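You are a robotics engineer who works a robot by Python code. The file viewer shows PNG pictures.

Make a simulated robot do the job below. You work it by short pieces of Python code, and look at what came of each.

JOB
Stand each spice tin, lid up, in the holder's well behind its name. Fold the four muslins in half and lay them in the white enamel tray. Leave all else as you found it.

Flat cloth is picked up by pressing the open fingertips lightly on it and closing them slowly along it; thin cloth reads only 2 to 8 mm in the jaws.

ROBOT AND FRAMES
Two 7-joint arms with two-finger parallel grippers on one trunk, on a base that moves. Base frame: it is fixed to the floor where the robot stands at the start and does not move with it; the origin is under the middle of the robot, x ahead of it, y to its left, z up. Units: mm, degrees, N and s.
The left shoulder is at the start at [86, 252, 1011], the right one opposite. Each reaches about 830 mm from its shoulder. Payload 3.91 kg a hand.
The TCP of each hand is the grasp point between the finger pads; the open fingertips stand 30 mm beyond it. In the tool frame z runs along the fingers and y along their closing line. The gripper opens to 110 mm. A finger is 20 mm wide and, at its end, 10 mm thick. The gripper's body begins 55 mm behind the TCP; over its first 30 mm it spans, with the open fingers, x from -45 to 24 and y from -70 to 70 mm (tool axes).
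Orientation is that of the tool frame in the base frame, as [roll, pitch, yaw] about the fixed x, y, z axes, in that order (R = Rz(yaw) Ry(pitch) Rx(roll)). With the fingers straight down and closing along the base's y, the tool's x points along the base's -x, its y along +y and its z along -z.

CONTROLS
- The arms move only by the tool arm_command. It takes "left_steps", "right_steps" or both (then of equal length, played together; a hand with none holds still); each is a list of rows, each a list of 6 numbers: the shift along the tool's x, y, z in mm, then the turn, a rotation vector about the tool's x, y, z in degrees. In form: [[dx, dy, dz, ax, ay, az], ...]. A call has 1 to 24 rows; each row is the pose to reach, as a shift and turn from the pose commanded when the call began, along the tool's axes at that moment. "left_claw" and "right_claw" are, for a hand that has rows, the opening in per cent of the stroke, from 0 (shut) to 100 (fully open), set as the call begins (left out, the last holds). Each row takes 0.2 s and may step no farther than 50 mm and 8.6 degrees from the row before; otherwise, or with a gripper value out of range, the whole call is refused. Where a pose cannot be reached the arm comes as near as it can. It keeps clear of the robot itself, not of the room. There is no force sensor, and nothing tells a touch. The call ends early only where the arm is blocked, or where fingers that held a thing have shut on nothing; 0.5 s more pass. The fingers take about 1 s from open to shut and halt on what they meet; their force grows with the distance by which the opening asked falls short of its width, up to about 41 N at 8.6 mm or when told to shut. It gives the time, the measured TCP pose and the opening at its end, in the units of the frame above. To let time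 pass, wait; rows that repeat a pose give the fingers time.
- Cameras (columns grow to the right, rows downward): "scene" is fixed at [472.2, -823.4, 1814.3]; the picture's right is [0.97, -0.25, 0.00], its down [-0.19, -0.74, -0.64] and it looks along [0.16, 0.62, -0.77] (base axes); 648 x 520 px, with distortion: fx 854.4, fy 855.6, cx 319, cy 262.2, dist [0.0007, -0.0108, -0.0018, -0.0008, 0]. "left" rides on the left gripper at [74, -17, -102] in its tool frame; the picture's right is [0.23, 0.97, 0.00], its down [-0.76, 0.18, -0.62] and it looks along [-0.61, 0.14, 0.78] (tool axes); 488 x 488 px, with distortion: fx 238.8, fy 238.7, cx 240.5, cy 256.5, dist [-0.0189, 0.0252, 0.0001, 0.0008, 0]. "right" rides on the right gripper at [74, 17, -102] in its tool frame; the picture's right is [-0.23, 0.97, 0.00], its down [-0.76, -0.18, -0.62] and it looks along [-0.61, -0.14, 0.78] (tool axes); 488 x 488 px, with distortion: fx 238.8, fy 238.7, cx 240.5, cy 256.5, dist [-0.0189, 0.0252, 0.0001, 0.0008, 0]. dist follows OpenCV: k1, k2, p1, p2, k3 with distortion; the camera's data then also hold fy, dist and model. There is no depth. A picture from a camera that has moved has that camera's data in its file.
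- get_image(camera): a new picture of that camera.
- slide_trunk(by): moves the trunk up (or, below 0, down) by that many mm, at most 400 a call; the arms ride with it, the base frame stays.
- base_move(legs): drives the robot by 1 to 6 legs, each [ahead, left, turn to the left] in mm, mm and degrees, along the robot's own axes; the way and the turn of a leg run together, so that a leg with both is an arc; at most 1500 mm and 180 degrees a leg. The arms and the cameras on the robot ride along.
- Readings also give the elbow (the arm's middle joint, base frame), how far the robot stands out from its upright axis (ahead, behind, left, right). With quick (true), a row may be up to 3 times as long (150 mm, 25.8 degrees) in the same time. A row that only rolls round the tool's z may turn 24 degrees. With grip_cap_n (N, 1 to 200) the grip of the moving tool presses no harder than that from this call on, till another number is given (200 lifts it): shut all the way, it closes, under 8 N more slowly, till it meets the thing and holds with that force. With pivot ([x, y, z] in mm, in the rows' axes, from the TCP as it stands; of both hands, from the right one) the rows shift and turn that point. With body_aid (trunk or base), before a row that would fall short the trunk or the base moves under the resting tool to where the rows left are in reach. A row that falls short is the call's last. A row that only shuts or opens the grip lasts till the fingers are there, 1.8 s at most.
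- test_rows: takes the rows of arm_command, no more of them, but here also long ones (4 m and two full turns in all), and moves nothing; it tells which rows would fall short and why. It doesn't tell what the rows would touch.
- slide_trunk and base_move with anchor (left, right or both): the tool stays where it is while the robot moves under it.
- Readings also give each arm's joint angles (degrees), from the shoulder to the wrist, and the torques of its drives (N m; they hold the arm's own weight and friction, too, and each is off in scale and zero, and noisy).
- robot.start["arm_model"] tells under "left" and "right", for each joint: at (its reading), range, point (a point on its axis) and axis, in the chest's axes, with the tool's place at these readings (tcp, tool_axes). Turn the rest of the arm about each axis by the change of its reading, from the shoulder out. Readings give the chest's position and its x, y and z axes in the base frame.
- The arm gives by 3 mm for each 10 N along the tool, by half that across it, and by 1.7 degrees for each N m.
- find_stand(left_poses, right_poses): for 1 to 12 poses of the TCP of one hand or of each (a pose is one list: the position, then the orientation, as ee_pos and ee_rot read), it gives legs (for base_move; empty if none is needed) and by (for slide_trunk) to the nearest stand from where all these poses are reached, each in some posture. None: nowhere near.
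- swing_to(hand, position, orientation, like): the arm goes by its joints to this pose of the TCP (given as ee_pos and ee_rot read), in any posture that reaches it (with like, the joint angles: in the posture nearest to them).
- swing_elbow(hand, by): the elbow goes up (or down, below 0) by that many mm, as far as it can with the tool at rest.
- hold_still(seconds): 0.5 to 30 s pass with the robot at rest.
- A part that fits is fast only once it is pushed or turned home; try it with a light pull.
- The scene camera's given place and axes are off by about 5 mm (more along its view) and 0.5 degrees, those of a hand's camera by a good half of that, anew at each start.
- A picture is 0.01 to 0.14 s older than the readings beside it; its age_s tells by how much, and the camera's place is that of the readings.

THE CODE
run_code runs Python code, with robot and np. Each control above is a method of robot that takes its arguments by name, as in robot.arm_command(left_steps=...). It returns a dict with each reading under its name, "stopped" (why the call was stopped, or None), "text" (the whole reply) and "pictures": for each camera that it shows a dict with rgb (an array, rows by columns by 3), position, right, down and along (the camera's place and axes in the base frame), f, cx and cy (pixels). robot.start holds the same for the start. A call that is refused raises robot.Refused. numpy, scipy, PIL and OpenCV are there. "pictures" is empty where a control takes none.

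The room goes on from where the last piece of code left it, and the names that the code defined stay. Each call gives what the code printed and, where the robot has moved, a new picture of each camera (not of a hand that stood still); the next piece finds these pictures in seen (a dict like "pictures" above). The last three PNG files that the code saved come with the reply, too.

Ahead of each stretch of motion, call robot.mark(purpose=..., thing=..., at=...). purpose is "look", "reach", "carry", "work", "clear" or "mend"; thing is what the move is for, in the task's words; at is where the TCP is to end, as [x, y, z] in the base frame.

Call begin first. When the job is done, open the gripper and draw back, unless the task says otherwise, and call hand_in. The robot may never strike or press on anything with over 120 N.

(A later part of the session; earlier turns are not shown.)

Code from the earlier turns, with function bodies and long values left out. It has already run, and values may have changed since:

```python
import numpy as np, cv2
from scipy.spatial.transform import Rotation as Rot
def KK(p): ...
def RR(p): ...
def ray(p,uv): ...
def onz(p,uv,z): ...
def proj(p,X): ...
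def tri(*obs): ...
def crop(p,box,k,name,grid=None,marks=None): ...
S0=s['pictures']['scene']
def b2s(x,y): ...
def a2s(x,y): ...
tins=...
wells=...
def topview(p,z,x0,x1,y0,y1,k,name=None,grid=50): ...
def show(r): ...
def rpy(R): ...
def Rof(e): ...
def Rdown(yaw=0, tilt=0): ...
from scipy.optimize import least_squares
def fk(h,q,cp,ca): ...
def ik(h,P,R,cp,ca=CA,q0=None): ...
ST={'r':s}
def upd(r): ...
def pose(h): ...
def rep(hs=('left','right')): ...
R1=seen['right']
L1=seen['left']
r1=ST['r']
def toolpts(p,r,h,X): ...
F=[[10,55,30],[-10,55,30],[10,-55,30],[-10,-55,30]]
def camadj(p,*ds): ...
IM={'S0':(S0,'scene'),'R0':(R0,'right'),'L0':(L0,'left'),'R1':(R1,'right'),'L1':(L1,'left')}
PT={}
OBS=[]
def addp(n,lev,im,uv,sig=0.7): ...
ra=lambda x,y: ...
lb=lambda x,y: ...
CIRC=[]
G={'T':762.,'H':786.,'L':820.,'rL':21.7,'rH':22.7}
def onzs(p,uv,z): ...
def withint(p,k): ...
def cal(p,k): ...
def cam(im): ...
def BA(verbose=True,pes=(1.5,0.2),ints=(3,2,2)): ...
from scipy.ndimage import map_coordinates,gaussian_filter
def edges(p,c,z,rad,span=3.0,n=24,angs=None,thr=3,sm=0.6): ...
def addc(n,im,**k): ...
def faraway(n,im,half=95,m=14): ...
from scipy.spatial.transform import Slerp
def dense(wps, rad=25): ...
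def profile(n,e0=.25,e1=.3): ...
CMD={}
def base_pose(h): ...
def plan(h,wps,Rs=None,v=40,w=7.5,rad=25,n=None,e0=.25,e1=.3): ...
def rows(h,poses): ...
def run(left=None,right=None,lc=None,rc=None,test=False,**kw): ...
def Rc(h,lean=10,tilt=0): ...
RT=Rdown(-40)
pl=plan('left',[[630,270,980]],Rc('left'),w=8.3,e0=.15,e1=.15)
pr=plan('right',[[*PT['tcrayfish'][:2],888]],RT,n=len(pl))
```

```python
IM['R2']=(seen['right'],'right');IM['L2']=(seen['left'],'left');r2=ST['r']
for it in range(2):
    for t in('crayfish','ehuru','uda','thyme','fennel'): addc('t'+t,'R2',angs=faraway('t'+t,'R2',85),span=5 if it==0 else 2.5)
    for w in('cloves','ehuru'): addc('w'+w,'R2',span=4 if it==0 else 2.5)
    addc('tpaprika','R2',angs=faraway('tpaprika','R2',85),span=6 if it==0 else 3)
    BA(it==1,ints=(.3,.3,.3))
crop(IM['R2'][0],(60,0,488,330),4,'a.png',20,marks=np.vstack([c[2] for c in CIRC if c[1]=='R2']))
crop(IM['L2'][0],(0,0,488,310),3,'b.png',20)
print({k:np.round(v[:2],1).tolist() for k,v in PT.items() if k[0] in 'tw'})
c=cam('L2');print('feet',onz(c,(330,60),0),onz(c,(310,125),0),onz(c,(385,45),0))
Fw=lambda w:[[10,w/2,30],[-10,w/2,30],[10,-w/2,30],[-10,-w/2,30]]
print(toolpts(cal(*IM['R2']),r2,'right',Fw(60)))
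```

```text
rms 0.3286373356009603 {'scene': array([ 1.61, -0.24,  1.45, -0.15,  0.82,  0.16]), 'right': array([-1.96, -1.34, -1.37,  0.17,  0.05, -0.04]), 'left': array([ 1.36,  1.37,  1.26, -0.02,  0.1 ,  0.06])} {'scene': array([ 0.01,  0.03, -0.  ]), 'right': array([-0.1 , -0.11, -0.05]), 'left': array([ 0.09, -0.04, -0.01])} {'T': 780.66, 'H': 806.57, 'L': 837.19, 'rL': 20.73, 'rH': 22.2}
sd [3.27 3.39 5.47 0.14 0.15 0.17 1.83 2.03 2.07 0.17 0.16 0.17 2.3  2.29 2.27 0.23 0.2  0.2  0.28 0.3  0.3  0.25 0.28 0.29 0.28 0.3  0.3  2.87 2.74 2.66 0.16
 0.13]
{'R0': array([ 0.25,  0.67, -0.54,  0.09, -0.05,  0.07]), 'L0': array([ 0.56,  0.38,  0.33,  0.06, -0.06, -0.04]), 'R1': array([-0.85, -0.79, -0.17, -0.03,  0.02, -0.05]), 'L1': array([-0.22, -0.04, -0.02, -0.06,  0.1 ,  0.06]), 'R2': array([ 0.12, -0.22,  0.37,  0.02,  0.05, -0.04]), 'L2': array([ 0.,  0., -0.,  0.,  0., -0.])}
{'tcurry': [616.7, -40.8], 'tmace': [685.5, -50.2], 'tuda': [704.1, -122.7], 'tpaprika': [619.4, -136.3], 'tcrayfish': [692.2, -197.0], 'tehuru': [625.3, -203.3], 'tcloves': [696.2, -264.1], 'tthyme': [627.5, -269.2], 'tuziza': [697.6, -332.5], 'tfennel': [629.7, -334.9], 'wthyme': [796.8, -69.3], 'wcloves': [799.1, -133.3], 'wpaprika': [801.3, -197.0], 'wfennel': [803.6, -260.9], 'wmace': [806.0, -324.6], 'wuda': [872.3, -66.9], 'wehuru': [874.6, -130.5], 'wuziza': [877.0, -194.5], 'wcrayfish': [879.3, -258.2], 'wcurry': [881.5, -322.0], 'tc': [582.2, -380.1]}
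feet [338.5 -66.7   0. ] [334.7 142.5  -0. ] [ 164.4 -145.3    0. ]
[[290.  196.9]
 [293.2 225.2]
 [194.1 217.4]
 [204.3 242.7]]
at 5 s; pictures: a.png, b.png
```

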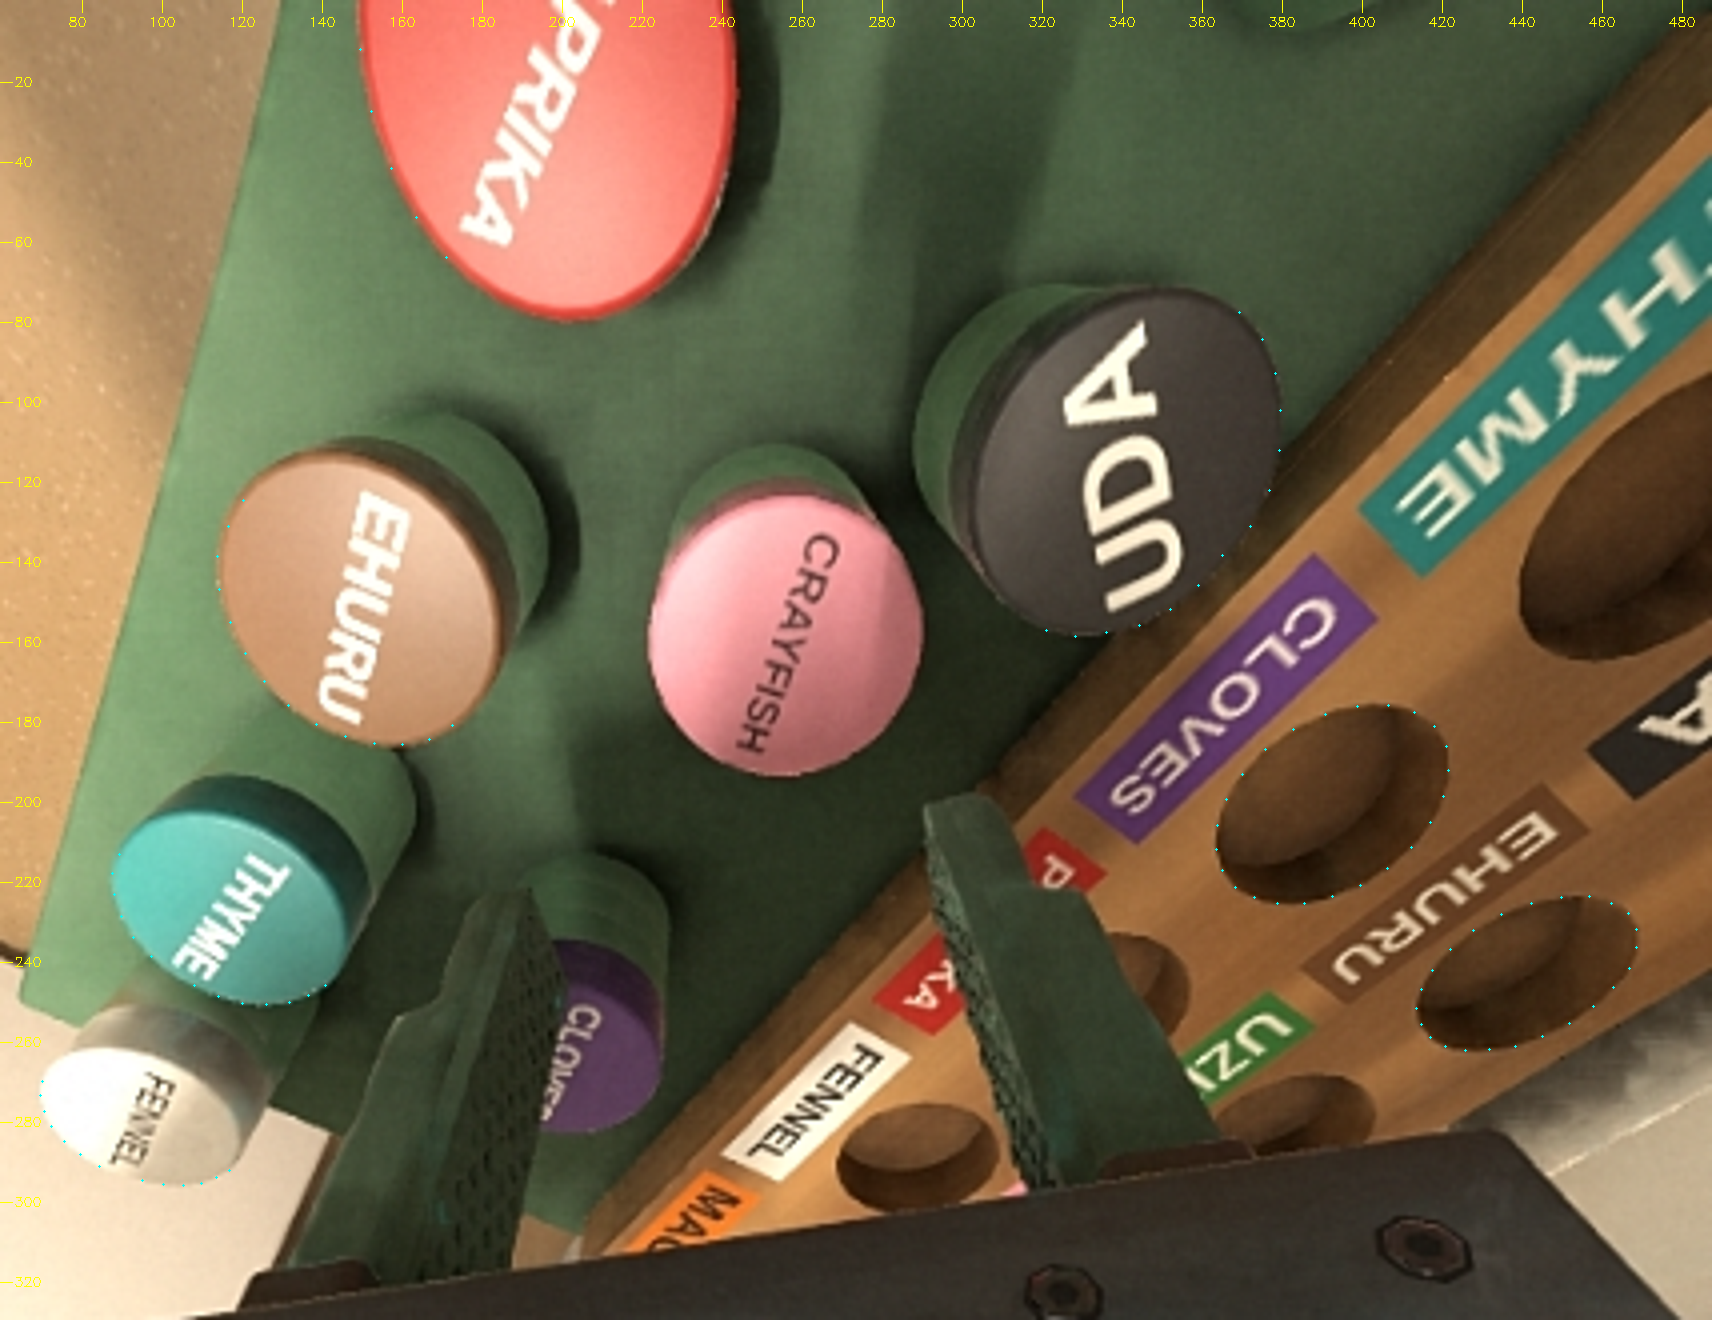

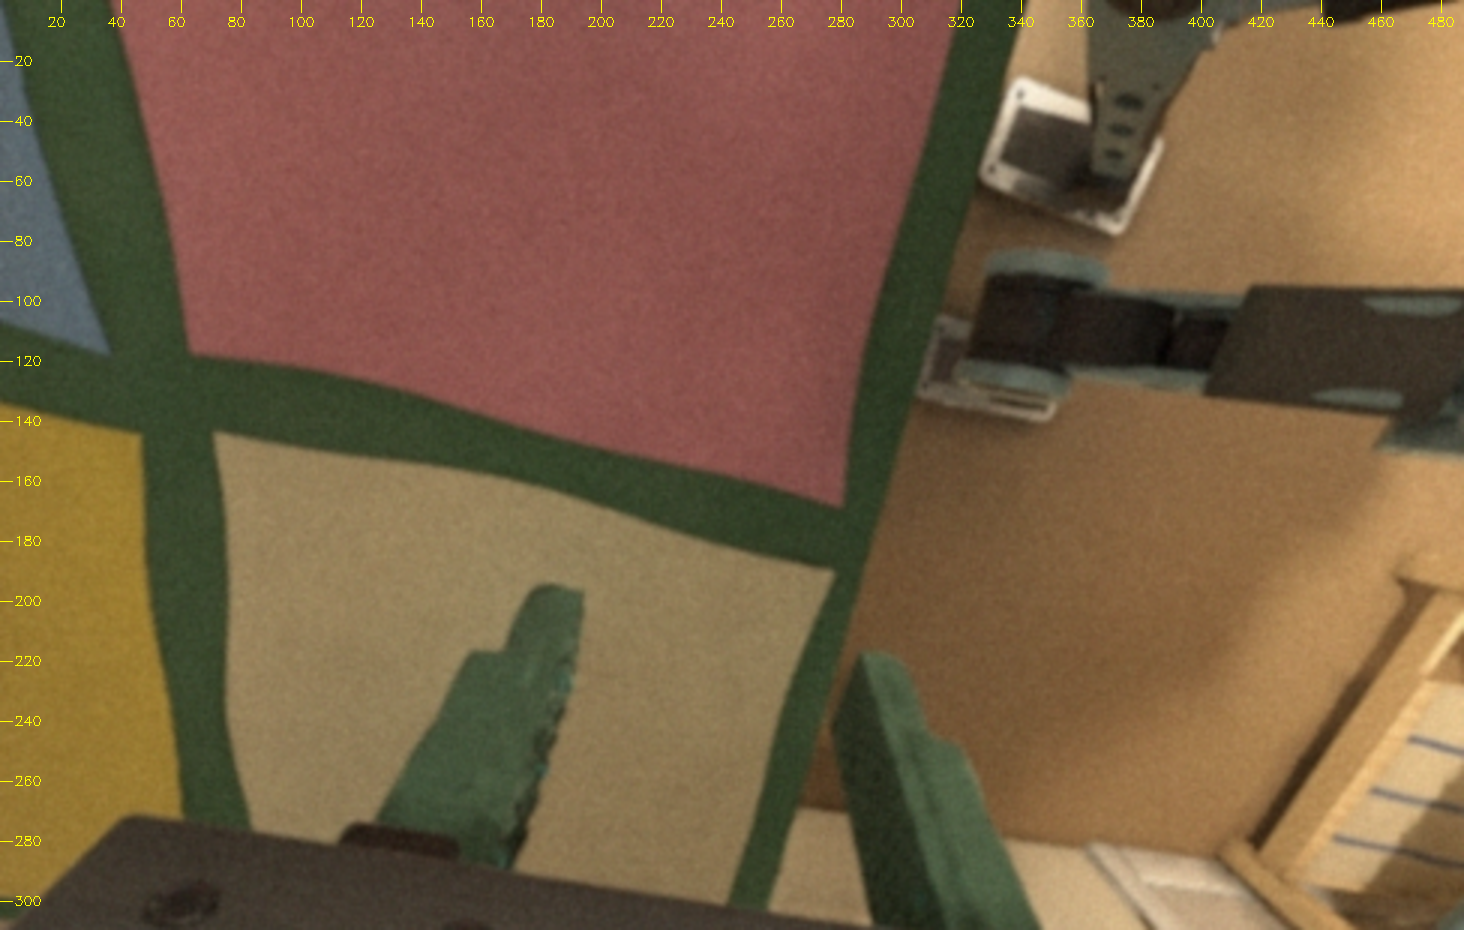

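```python
def sync(*hs):
    for h in hs: CMD.pop(h,None)
def grip(h,w,**kw):
    a={}
    for hh in ([h] if h!='both' else ['left','right']): a[hh+'_steps']=[[0]*6];a[hh+'_claw']=float(w/1.1)
    r=upd(robot.arm_command(**a,**kw));print('grip',r['left_width'],r['right_width'],'t',r['time_s']);return r
ZG=844.
sync('right');p=PT['tcrayfish'][:2];w=PT['wcrayfish'][:2]
run(right=plan('right',[[*p,ZG]],RT,v=22))
r=grip('right',0,grip_cap_n=15);g1=r
robot.mark(purpose='carry',thing='crayfish tin',at=[*w,ZG+8])
run(right=plan('right',[[*p,905],[*w,905],[*w,880]],RT,v=42,rad=[28,20]));rep(['right'])
```

```text
right n 3 at [691.7, -196.8, 844.4] err [-0.5  0.2  0.4] [0.1 0.1 0. ] w 59.8 t 6.4
grip 54.6 0.0 t 10.5
right n 9 at [879.0, -257.2, 880.9] err [-0.3  1.   0.9] [ 0.  -0.1 -0.1] w 0.0 t 12.8
right [879.0, -257.2, 880.9] [179.9, 0.1, 139.9] w 0.0 q [138.4, 38.7, -100.7, 80.6, -79.6, 89.3, -99.0]
t 12.8 base [269.9, 4.4, 0.1] chest [337.9, 0.2, 1021.8]
at 13 s; pictures: scene, right
```

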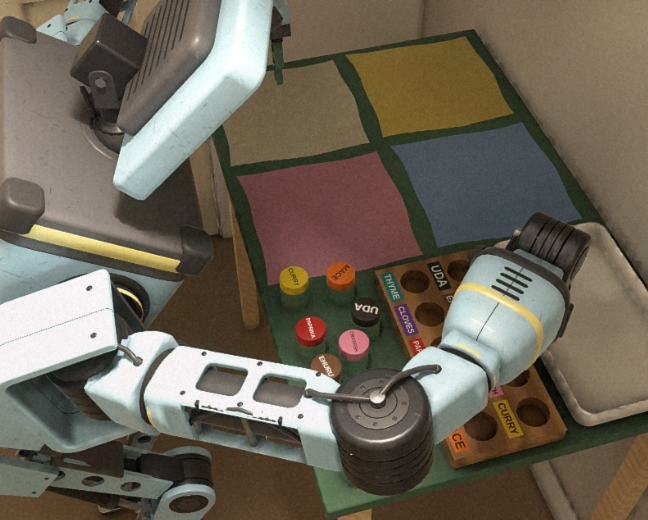

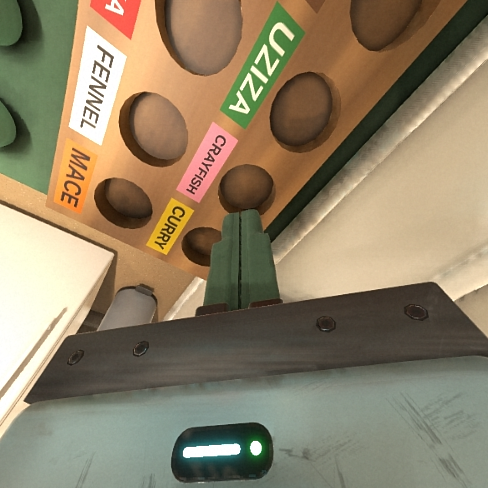

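```python
print(g1['text']);print(g1['pictures'].keys())
R3=seen['right'];r3=ST['r'];S3=seen['scene']
if 'right' in g1['pictures']:
    crop(g1['pictures']['right'],(60,0,488,330),3,'a.png',20)
crop(S3,(260,240,480,400),6,'b.png',20)
crop(R3,(60,0,488,330),3,'c.png',20)
print(onz(cam('S0'),(354,341.5),837))
```

```text
time_s: 10.5
left_ee_pos: [629.9, 269.8, 980.3]
left_ee_rot: [-179.7, -10.0, -90.2]
left_width: 54.6
left_joint angles: [152.3, 70.4, -87.2, 131.0, -59.7, 95.6, -25.2]
left_joint torques: [15.25, -3.17, 4.79, -3.3, 0.14, -0.35, 0.04]
left_elbow: [476.9, 556.0, 1076.0]
right_ee_pos: [691.4, -196.7, 844.6]
right_ee_rot: [179.9, 0.1, 139.9]
right_width: 0.0
right_joint angles: [140.3, 49.5, -102.7, 126.6, -82.9, 83.3, -64.2]
right_joint torques: [15.74, -1.66, 6.38, -0.62, 0.04, -0.06, -0.09]
right_elbow: [587.0, -484.9, 1066.9]
right joints allow a turn about the tool's z of: [240.0, -100.0]
trunk travel left (down, up): [-271.0, 244.0]
robot x, y, heading: [269.9, 4.4, 0.1]
stands out: [480.0, 320.0, 620.0, 560.0]
chest position: [338.1, 0.4, 1022.3]
chest axes: [[0.8176, 0.0014, -0.5758], [-0.0017, 1.0, 0.0], [0.5758, 0.001, 0.8176]]
dict_keys([])
[ 673.  -173.9  837. ]
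at 13 s; pictures: b.png, c.png
```

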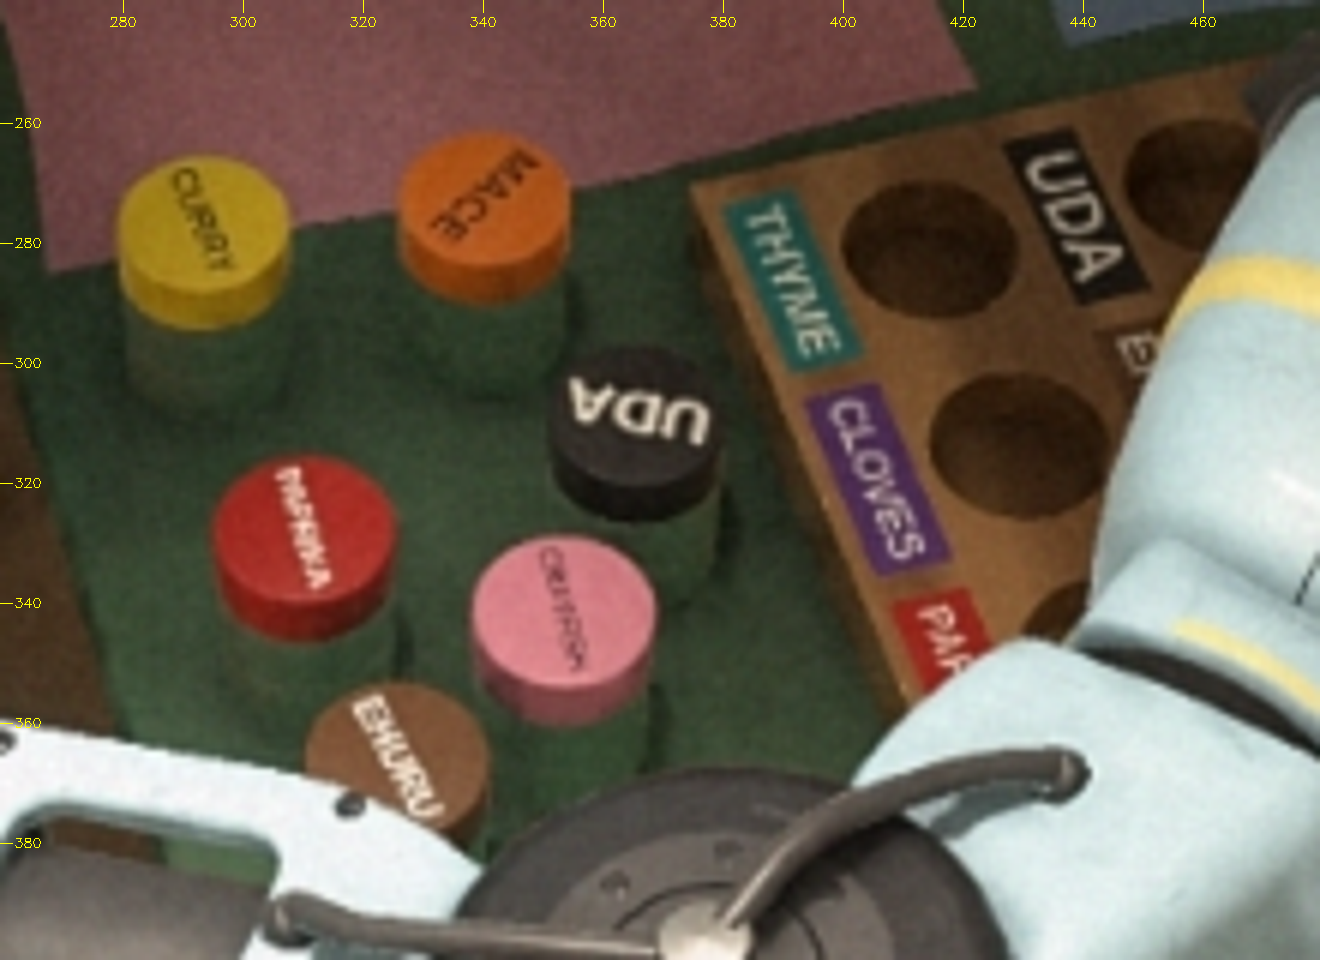

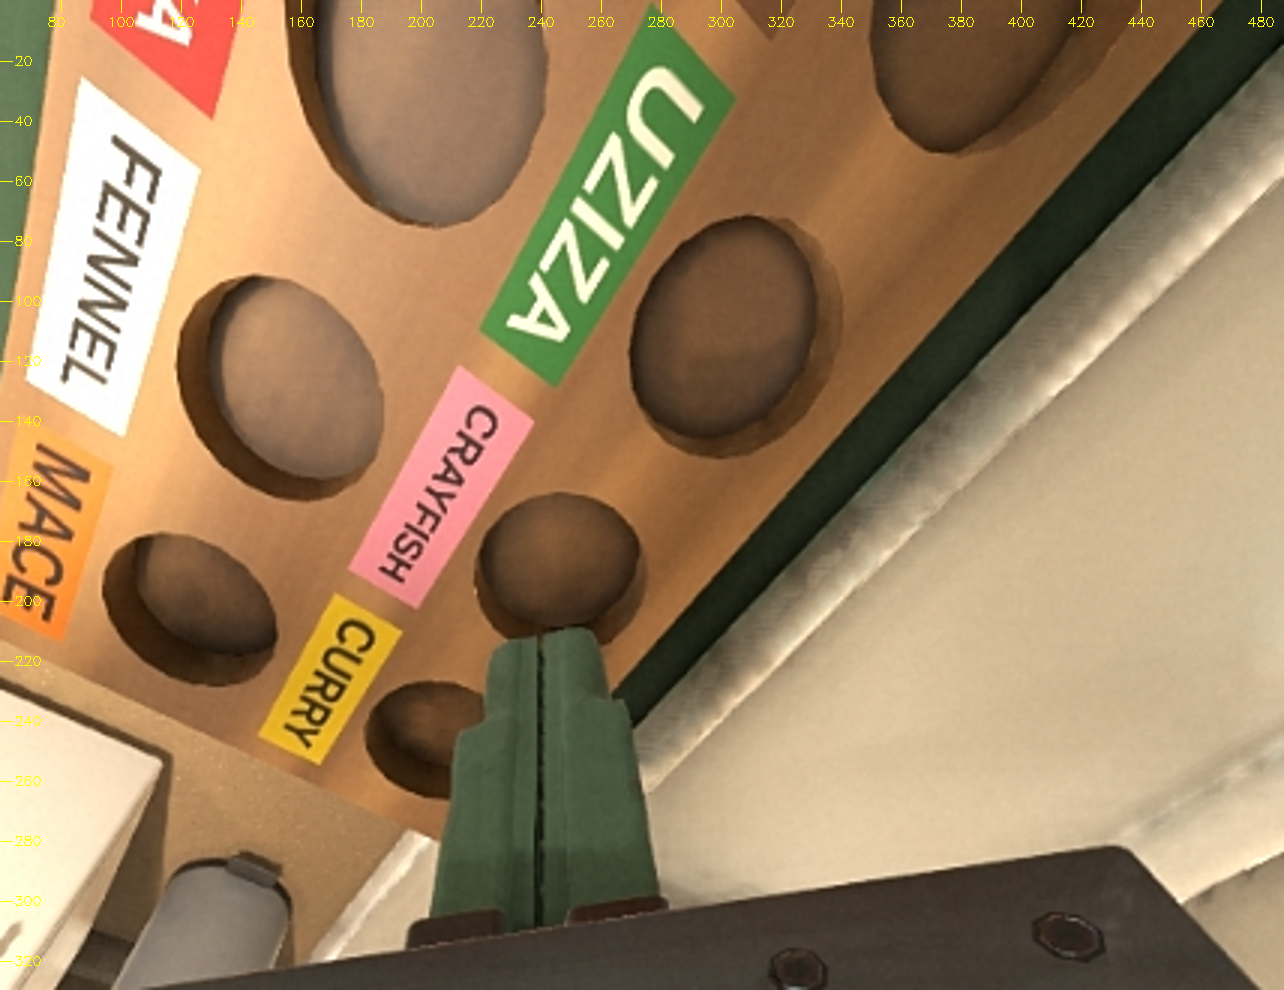

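```python
print('crayfish in hover picture',onz(cam('R2'),(256,157),837.2),'in R1',onz(cam('R1'),ra(859,673),837.2))
print([ (c[0],len(c[2])) for c in CIRC if c[1]=='R2'])
def fitc(p,c0,z,rad,angs=None,spans=(6,3,2),free_r=False):
    c=np.array(c0[:2],float)
    for sp in spans:
        E=edges(p,c,z,rad,span=sp,angs=angs)
        if len(E)<5: return c,99,len(E),E
        Q,_=onzs(p,E,z)
        o=least_squares(lambda x:np.linalg.norm(Q[:,:2]-x[:2],axis=1)-(x[2] if free_r else rad),np.r_[c,rad] if free_r else c,loss='cauchy',f_scale=.4);c=o.x[:2]
    return (o.x if free_r else c),round(float(np.median(abs(o.fun))),2),len(E),E
def away(p,c,half=85,m=16):
    d=np.array(c[:2])-p['position'][:2];a=np.degrees(np.arctan2(d[1],d[0]));return np.linspace(a-half,a+half,m)
c=cam('R2');x=fitc(c,(673,-174),G['L'],G['rL'],away(c,(673,-174)));print(x[:3])
cs=cal(S3,'scene');x=fitc(cs,(673,-174),G['L'],G['rL'],away(cs,(673,-174)),spans=(3,2));print(x[:3])
for t in('curry','mace','uda','paprika'):
    x=fitc(cs,PT['t'+t],G['L'],G['rL'],away(cs,PT['t'+t]),spans=(3,2));print(t,x[0]-PT['t'+t][:2],x[1:3])
c3=cal(R3,'right')
for t in('fennel','mace','uziza','crayfish'):
    x=fitc(c3,PT['w'+t],G['H'],G['rH'],spans=(4,2));print(t,x[0]-PT['w'+t][:2],x[1:3])
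print(toolpts(c3,r3,'right',Fw(0)))
```

```text
crayfish in hover picture [ 678.8 -166.6  837.2] in R1 [ 690.8 -197.5  837.2]
[('tehuru', 14), ('tuda', 14), ('tthyme', 13), ('tfennel', 13), ('wcloves', 24), ('wehuru', 24), ('tpaprika', 5)]
(array([ 674.3, -171.3]), 99, 4)
(array([ 672.4, -173.3]), 0.13, 16)
curry [0.1 0.1] (0.13, 16)
mace [0.5 0.2] (0.1, 14)
uda [-0.3 -0.4] (0.14, 7)
paprika [0.2 0.2] (0.1, 14)
fennel [1.7 1.3] (0.38, 24)
mace [1.6 1. ] (0.33, 24)
uziza [2.2 1.9] (0.25, 19)
crayfish [2.2 1.9] (0.26, 21)
[[240.5 206.8]
 [247.4 233.7]
 [240.5 206.8]
 [247.4 233.7]]
at 13 s; pictures: none, as the robot has not moved
```

```python
TP={t:np.array(PT['t'+t][:2]) for t in tins};TP['crayfish']=np.array([672.4,-173.3])
WP={t:np.array(PT['w'+t][:2]) for t in tins};DONE=[]
def clear(c,yaw,others,w=58,th=12):
    R=Rdown(yaw)[:2,:2];m=99
    for o in others:
        d=np.abs(R.T@(o-c));dx=max(d[0]-10,0);dy=max(w/2-d[1],d[1]-w/2-th,0);m=min(m,np.hypot(dx,dy)-21)
    return round(m,1)
def others(t): return [WP[k] if k in DONE else TP[k] for k in tins if k!=t]
print([(y,clear(TP['crayfish'],y,others('crayfish'))) for y in range(-100,31,10)])
sync('right')
robot.mark(purpose='mend',thing='crayfish tin',at=[*TP['crayfish'],ZG])
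p0=pose('right')[0]
run(right=plan('right',[[p0[0]-60,p0[1]+25,902],[*TP['crayfish'],902],[*TP['crayfish'],885]],Rdown(8),v=44,rad=[30,16]),rc=56)
def lidfit(t):
    p=cal(robot.get_image(camera='right')['pictures']['right'],'right');ST['p']=p
    x=fitc(p,TP[t],G['L'],G['rL'],away(p,TP[t],100,20),spans=(7,3,2))
    print(t,'lid',x[0],'shift',x[0]-TP[t],x[1:3]);return x
x=lidfit('crayfish');crop(ST['p'],(60,0,488,330),3,'a.png',20,marks=x[3])
```

```text
[(-100, np.float64(3.6)), (-90, np.float64(-0.1)), (-80, np.float64(-5.5)), (-70, np.float64(-7.3)), (-60, np.float64(-6.2)), (-50, np.float64(-6.6)), (-40, np.float64(-7.0)), (-30, np.float64(-3.1)), (-20, np.float64(-3.4)), (-10, np.float64(-2.0)), (0, np.float64(2.7)), (10, np.float64(9.2)), (20, np.float64(8.6)), (30, np.float64(3.7))]
right n 9 at [671.7, -174.6, 884.5] err [-0.7 -1.3 -0.5] [0.1 0.2 0.3] w 55.6 t 15.1
crayfish lid [ 672.9 -172.8] shift [0.5 0.5] (0.19, 20)
at 15 s; pictures: scene, right, a.png
```

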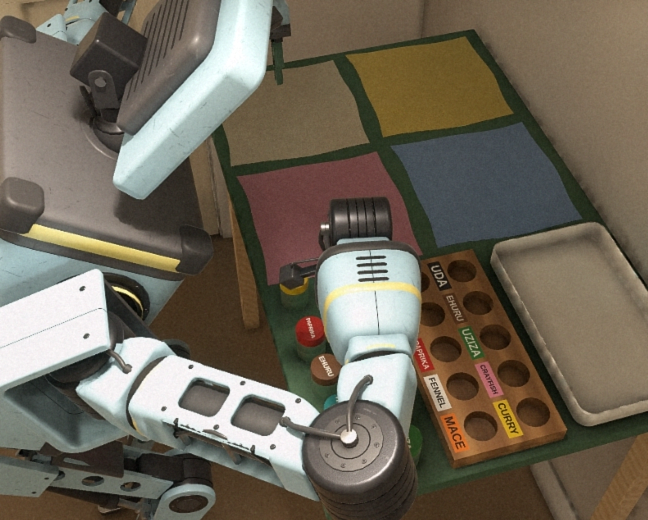

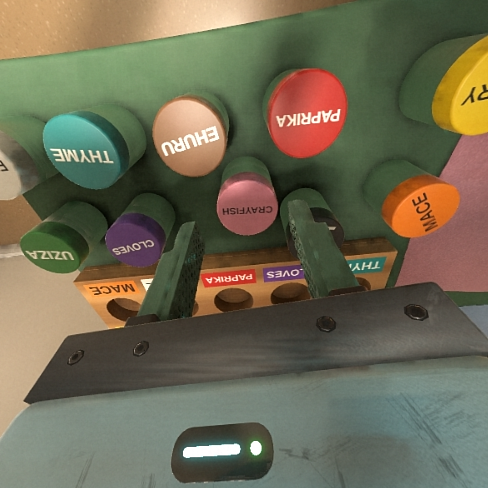

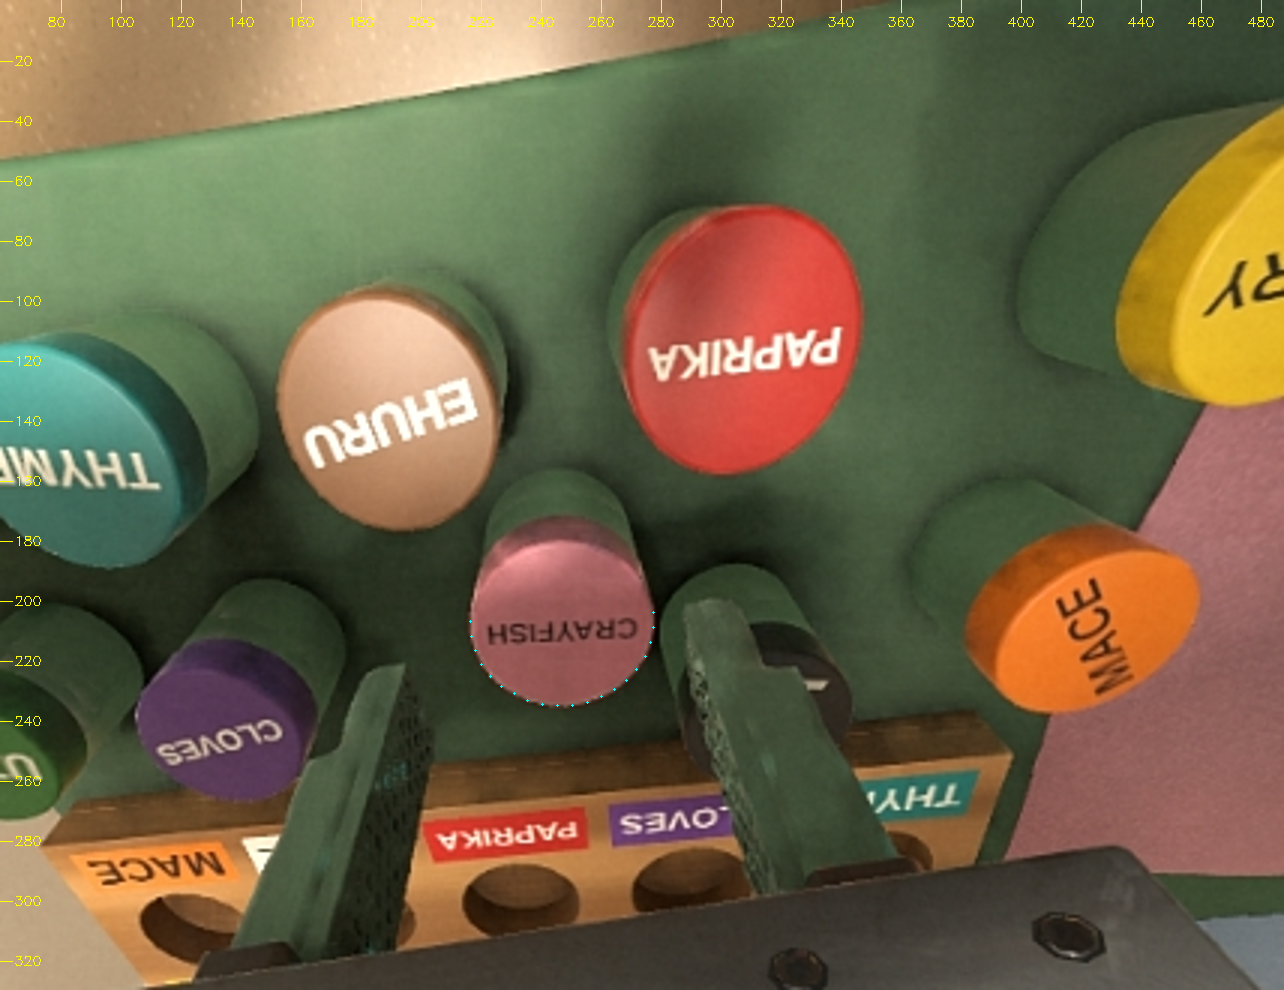

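```python
def pick(t,c,R):
    TP[t]=np.array(c);sync('right')
    run(right=plan('right',[[*c,ZG]],R,v=22))
    r=grip('right',0,grip_cap_n=15);ST['zg']=r['right_ee_pos'][2]
    ST['pg']=cal(robot.get_image(camera='right')['pictures']['right'],'right');ST['rg']=r
    assert 36<r['right_width']<44,'bad grip'
def carry(t,R,zc=922,off=(0,0)):
    p=pose('right')[0];w=WP[t]+off;R0_=base_pose('right')[1]
    robot.mark(purpose='carry',thing=t+' tin',at=[*w,ZG+8])
    run(right=plan('right',[[p[0],p[1],zc],[*w,zc],[*w,880]],[R0_,R,R],v=44,rad=[18,18]))
pick('crayfish',x[0],Rdown(8))
carry('crayfish',RT,zc=915,off=(2,2))
p=cal(robot.get_image(camera='right')['pictures']['right'],'right');crop(p,(60,0,488,330),4,'a.png',20)
```

```text
right n 3 at [673.0, -172.5, 844.0] err [0.1 0.3 0. ] [-0.1 -0.2 -0.3] w 55.6 t 16.1
grip 54.6 41.4 t 17.8
right n 13 at [881.5, -256.3, 880.7] err [ 0.2 -0.1  0.7] [-0.1 -0.1 -0.1] w 41.4 t 20.8
at 21 s; pictures: scene, right, a.png
```

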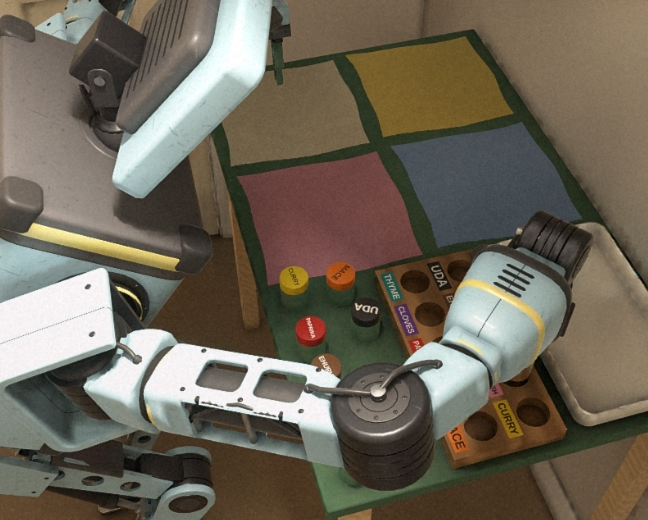

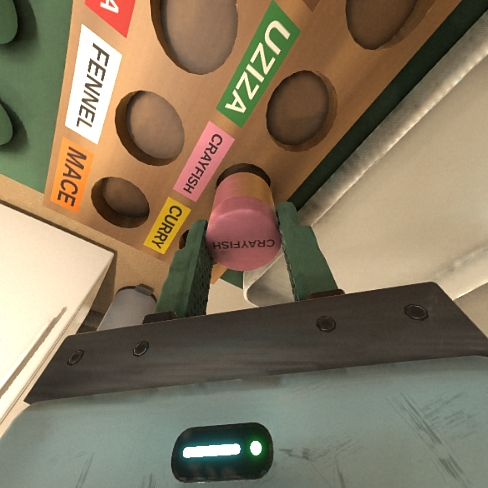

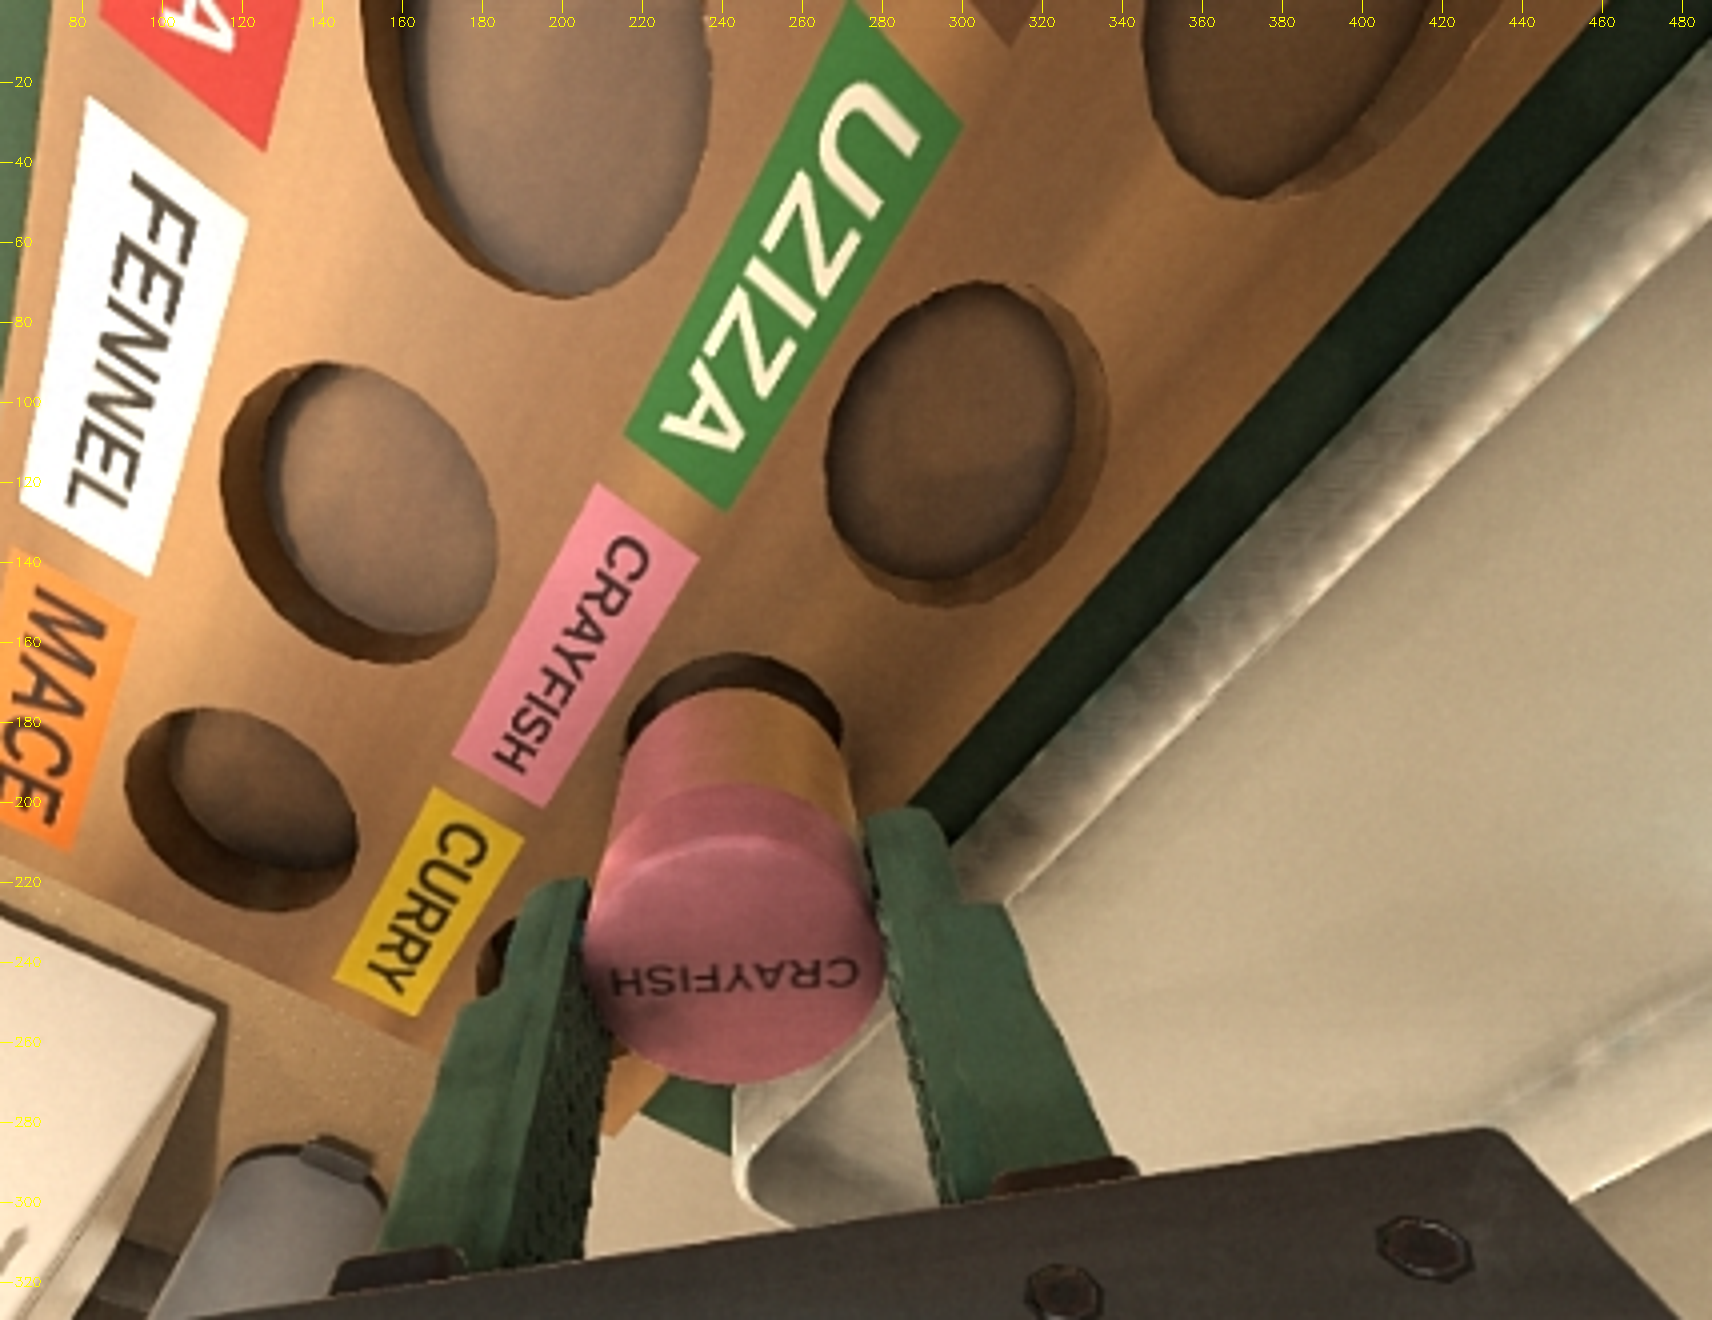

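```python
def near(p,c,half=60,m=16):
    d=p['position'][:2]-np.array(c[:2]);a=np.degrees(np.arctan2(d[1],d[0]));return np.linspace(a-half,a+half,m)
RB=20.0
def wellfit(t,verbose=True):
    p=cal(robot.get_image(camera='right')['pictures']['right'],'right');ST['p']=p
    P=pose('right')[0];rise=P[2]-ST['zg']
    w=fitc(p,P[:2],G['H'],G['rH'],near(p,P,62,20),spans=(4.5,3,2))
    l=fitc(p,P[:2],G['L']+rise,G['rL'],away(p,P,65,20),spans=(5,3,2))
    b=fitc(p,l[0],780+rise,RB,near(p,P,60,20),spans=(3,2,2))
    print(t,'well',w[0]-P[:2],w[1:3],'lid',l[0]-P[:2],l[1:3],'bottom',b[0]-P[:2],b[1:3],'well-WP',w[0]-WP[t])
    ST['marks']=np.vstack([x[3] for x in(w,l,b) if len(x[3])])
    return w,l,b
w,l,b=wellfit('crayfish');p=ST['p'];P=pose('right')[0]
print(fitc(p,l[0],780+P[2]-844,RB,near(p,P,75,24),spans=(3,2,2),free_r=True)[:3])
for t in('fennel','mace','uziza'):
    x=fitc(p,WP[t]+2,G['H'],G['rH'],spans=(3,2),free_r=True);print(t,x[0]-np.r_[WP[t],0],x[1:3])
crop(p,(190,140,300,280),8,'a.png',10,marks=ST['marks'])
```

```text
crayfish well [-0.2  0.1] (0.07, 20) lid [-0.5 -1. ] (0.12, 19) bottom [-0.2 -0.6] (0.15, 20) well-WP [2.1 2. ]
(array([ 882.2, -258. ]), 99, 0)
fennel [ 1.9  1.5 22.5] (0.08, 24)
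mace [ 1.9  1.2 22.5] (0.05, 24)
uziza [ 2.3  2.  22.5] (0.09, 24)
at 21 s; pictures: a.png
```

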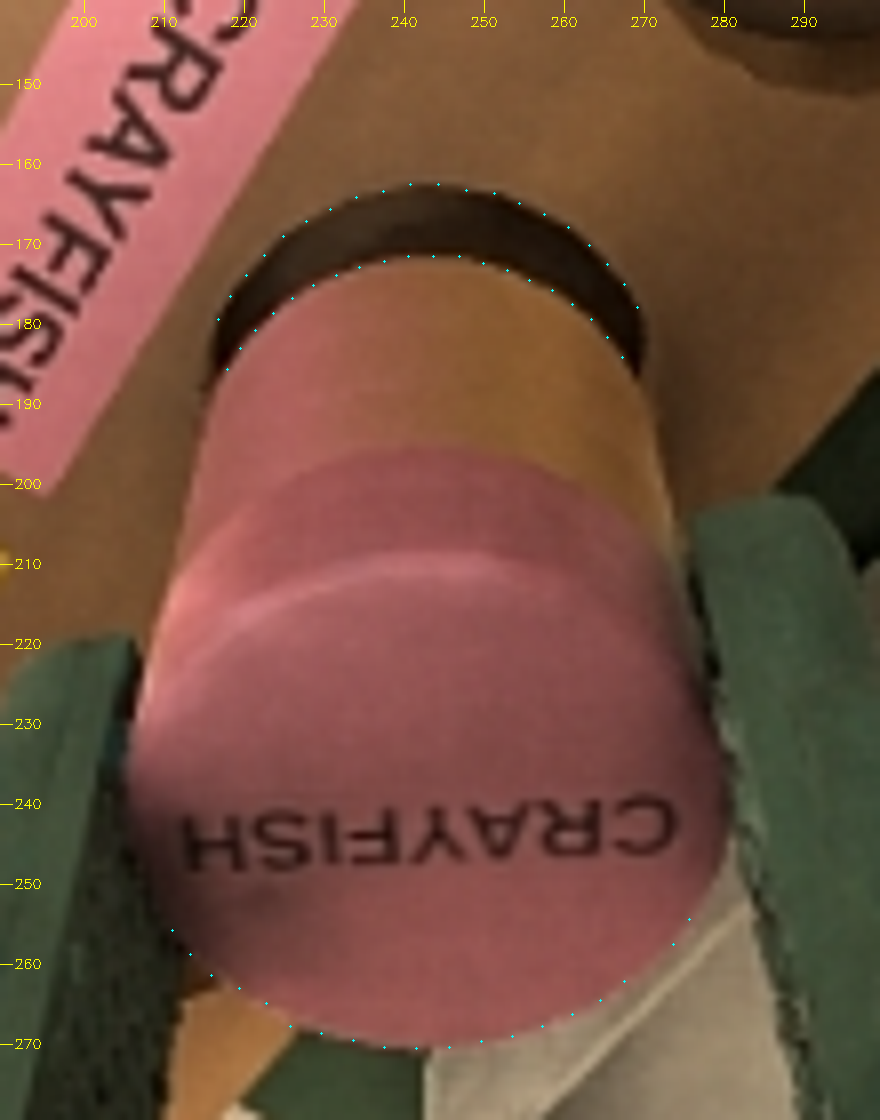

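```python
def insert(t,w,l,b,R):
    assert w[2]>=12 and w[1]<.35,'well fit'
    good=[x[0] for x in(l,b) if x[2]>=10 and x[1]<.4];assert good,'tin fit'
    assert np.linalg.norm(good[0]-good[-1])<2,'tin tilt'
    d=w[0]-np.mean(good,0);assert np.linalg.norm(d)<5
    sync('right');P=pose('right')[0];c=P[:2]+d;z=ST['zg']+9.3
    ps=[(np.r_[c,zz],R) for zz in ([P[2]-3] if np.linalg.norm(d)>1.2 else [])+[P[2]-8,P[2]-18,z+2,z]]
    r=run(right=ps)
    p=cal(robot.get_image(camera='right')['pictures']['right'],'right');ST['p']=p;P2=pose('right')[0]
    l2=fitc(p,P2[:2]+l[0]-P[:2],G['L']+P2[2]-ST['zg'],G['rL'],away(p,P2,65,20),spans=(5,3,2))
    sl=l2[0]-P2[:2]-(l[0]-P[:2]);print('slip',sl,l2[1:3])
    assert not r['stopped'] and P2[2]<z+2 and l2[2]>=8 and np.linalg.norm(sl)<2,'not seated'
    robot.mark(purpose='clear',thing=t+' tin',at=[*c,885])
    grip('right',56);DONE.append(t)
def hover(t,R):
    p0=pose('right')[0];R0_=base_pose('right')[1]
    robot.mark(purpose='reach',thing=t+' tin',at=[*TP[t],ZG])
    run(right=plan('right',[[p0[0],p0[1],900],[*TP[t],900],[*TP[t],884]],[R0_,R,R],v=46,rad=[18,15],e0=.2,e1=.25))
    return lidfit(t)
insert('crayfish',w,l,b,RT)
print([(y,clear(TP['uziza'],y,others('uziza'))) for y in range(-70,11,10)])
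x=hover('uziza',RT);crop(ST['p'],(60,0,488,330),3,'a.png',20,marks=x[3])
```

```text
right n 4 at [881.3, -255.0, 853.1] err [-0.4  0.4 -0.1] [ 0.1 -0.1 -0. ] w 41.4 t 21.9
slip [ 0.3 -0. ] (0.1, 20)
grip 54.6 56.4 t 22.5
[(-70, np.float64(5.0)), (-60, np.float64(7.9)), (-50, np.float64(13.1)), (-40, np.float64(15.6)), (-30, np.float64(9.9)), (-20, np.float64(6.2)), (-10, np.float64(5.4)), (0, np.float64(6.4)), (10, np.float64(5.7))]
right n 8 at [696.7, -332.4, 883.9] err [-0.9  0.1 -0.1] [-0.  0. -0.] w 56.4 t 24.7
uziza lid [ 699.3 -331.6] shift [1.8 0.9] (0.14, 18)
at 25 s; pictures: scene, right, a.png
```

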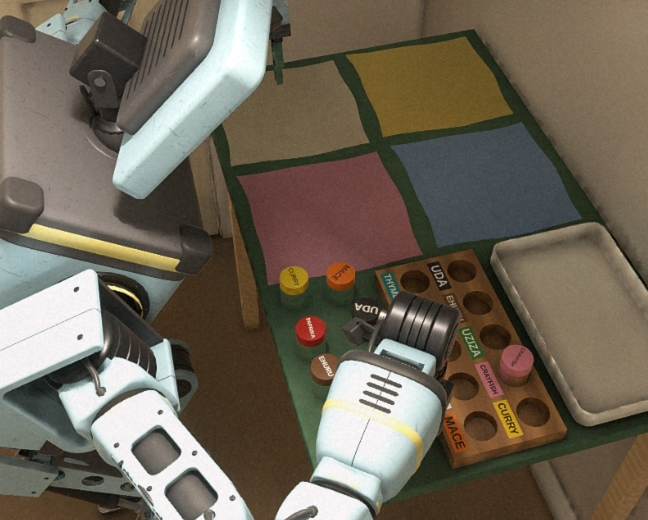

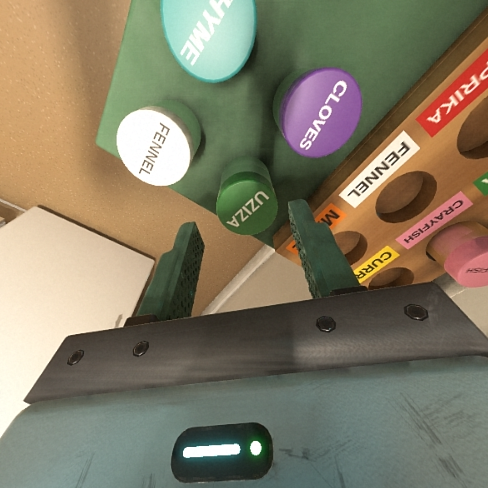

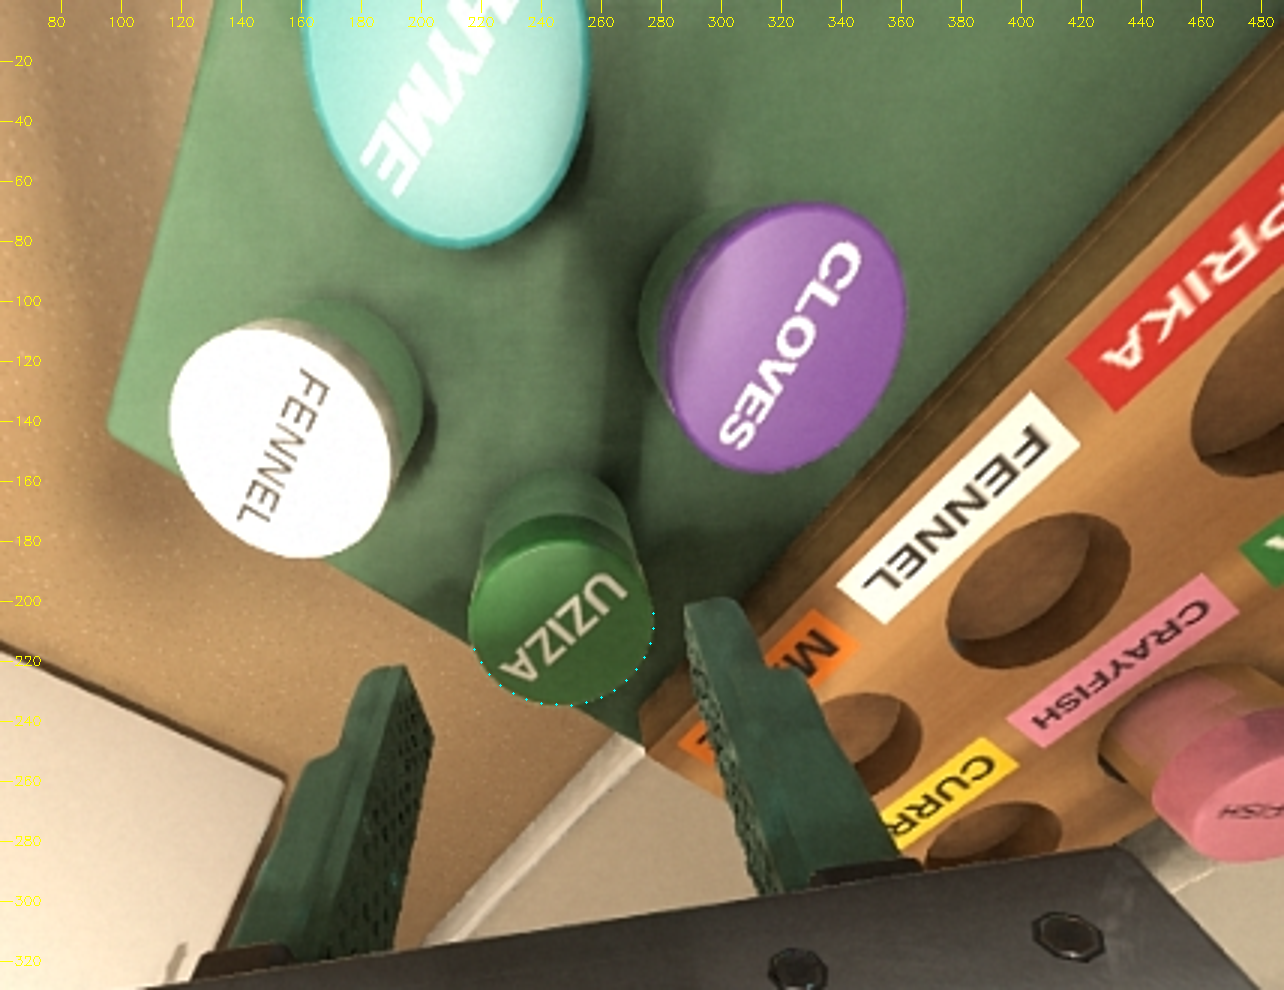

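```python
def cycle(t,x,nxt,off=(2,2),zc=925):
    assert x[2]>=10 and x[1]<.45 and np.linalg.norm(x[0]-TP[t])<5,'tin not where expected'
    assert clear(x[0],-40,others(t),56)>6
    pick(t,x[0],RT);carry(t,RT,zc=zc,off=off)
    w,l,b=wellfit(t);crop(ST['p'],(190,140,300,280),5,'b.png',10,marks=ST['marks'])
    insert(t,w,l,b,RT)
    if nxt:
        x=hover(nxt,RT);return x
x=cycle('uziza',x,'uda')
```

```text
right n 3 at [700.0, -331.4, 844.3] err [0.7 0.2 0.3] [ 0.1  0.1 -0. ] w 56.4 t 25.8
grip 54.6 41.6 t 27.4
right n 11 at [879.7, -192.1, 879.9] err [ 0.7  0.4 -0.1] [-0.1 -0.1 -0. ] w 41.6 t 30.0
uziza well [-1.4 -0.5] (0.08, 20) lid [-1.2  0.1] (0.15, 20) bottom [-1.2 -0. ] (0.19, 20) well-WP [1.3 1.8]
right n 4 at [879.5, -193.2, 853.8] err [ 0.  -0.6  0.3] [-0.  0. -0.] w 41.6 t 31.1
slip [ 0.2 -0.2] (0.26, 19)
grip 54.6 55.6 t 31.7
right n 7 at [704.2, -122.8, 885.0] err [ 0.1 -0.1  1. ] [-0.1 -0.  -0.1] w 55.6 t 33.5
uda lid [ 704.1 -121.8] shift [-0.   0.9] (0.28, 19)
at 33 s; pictures: scene, right, b.png
```

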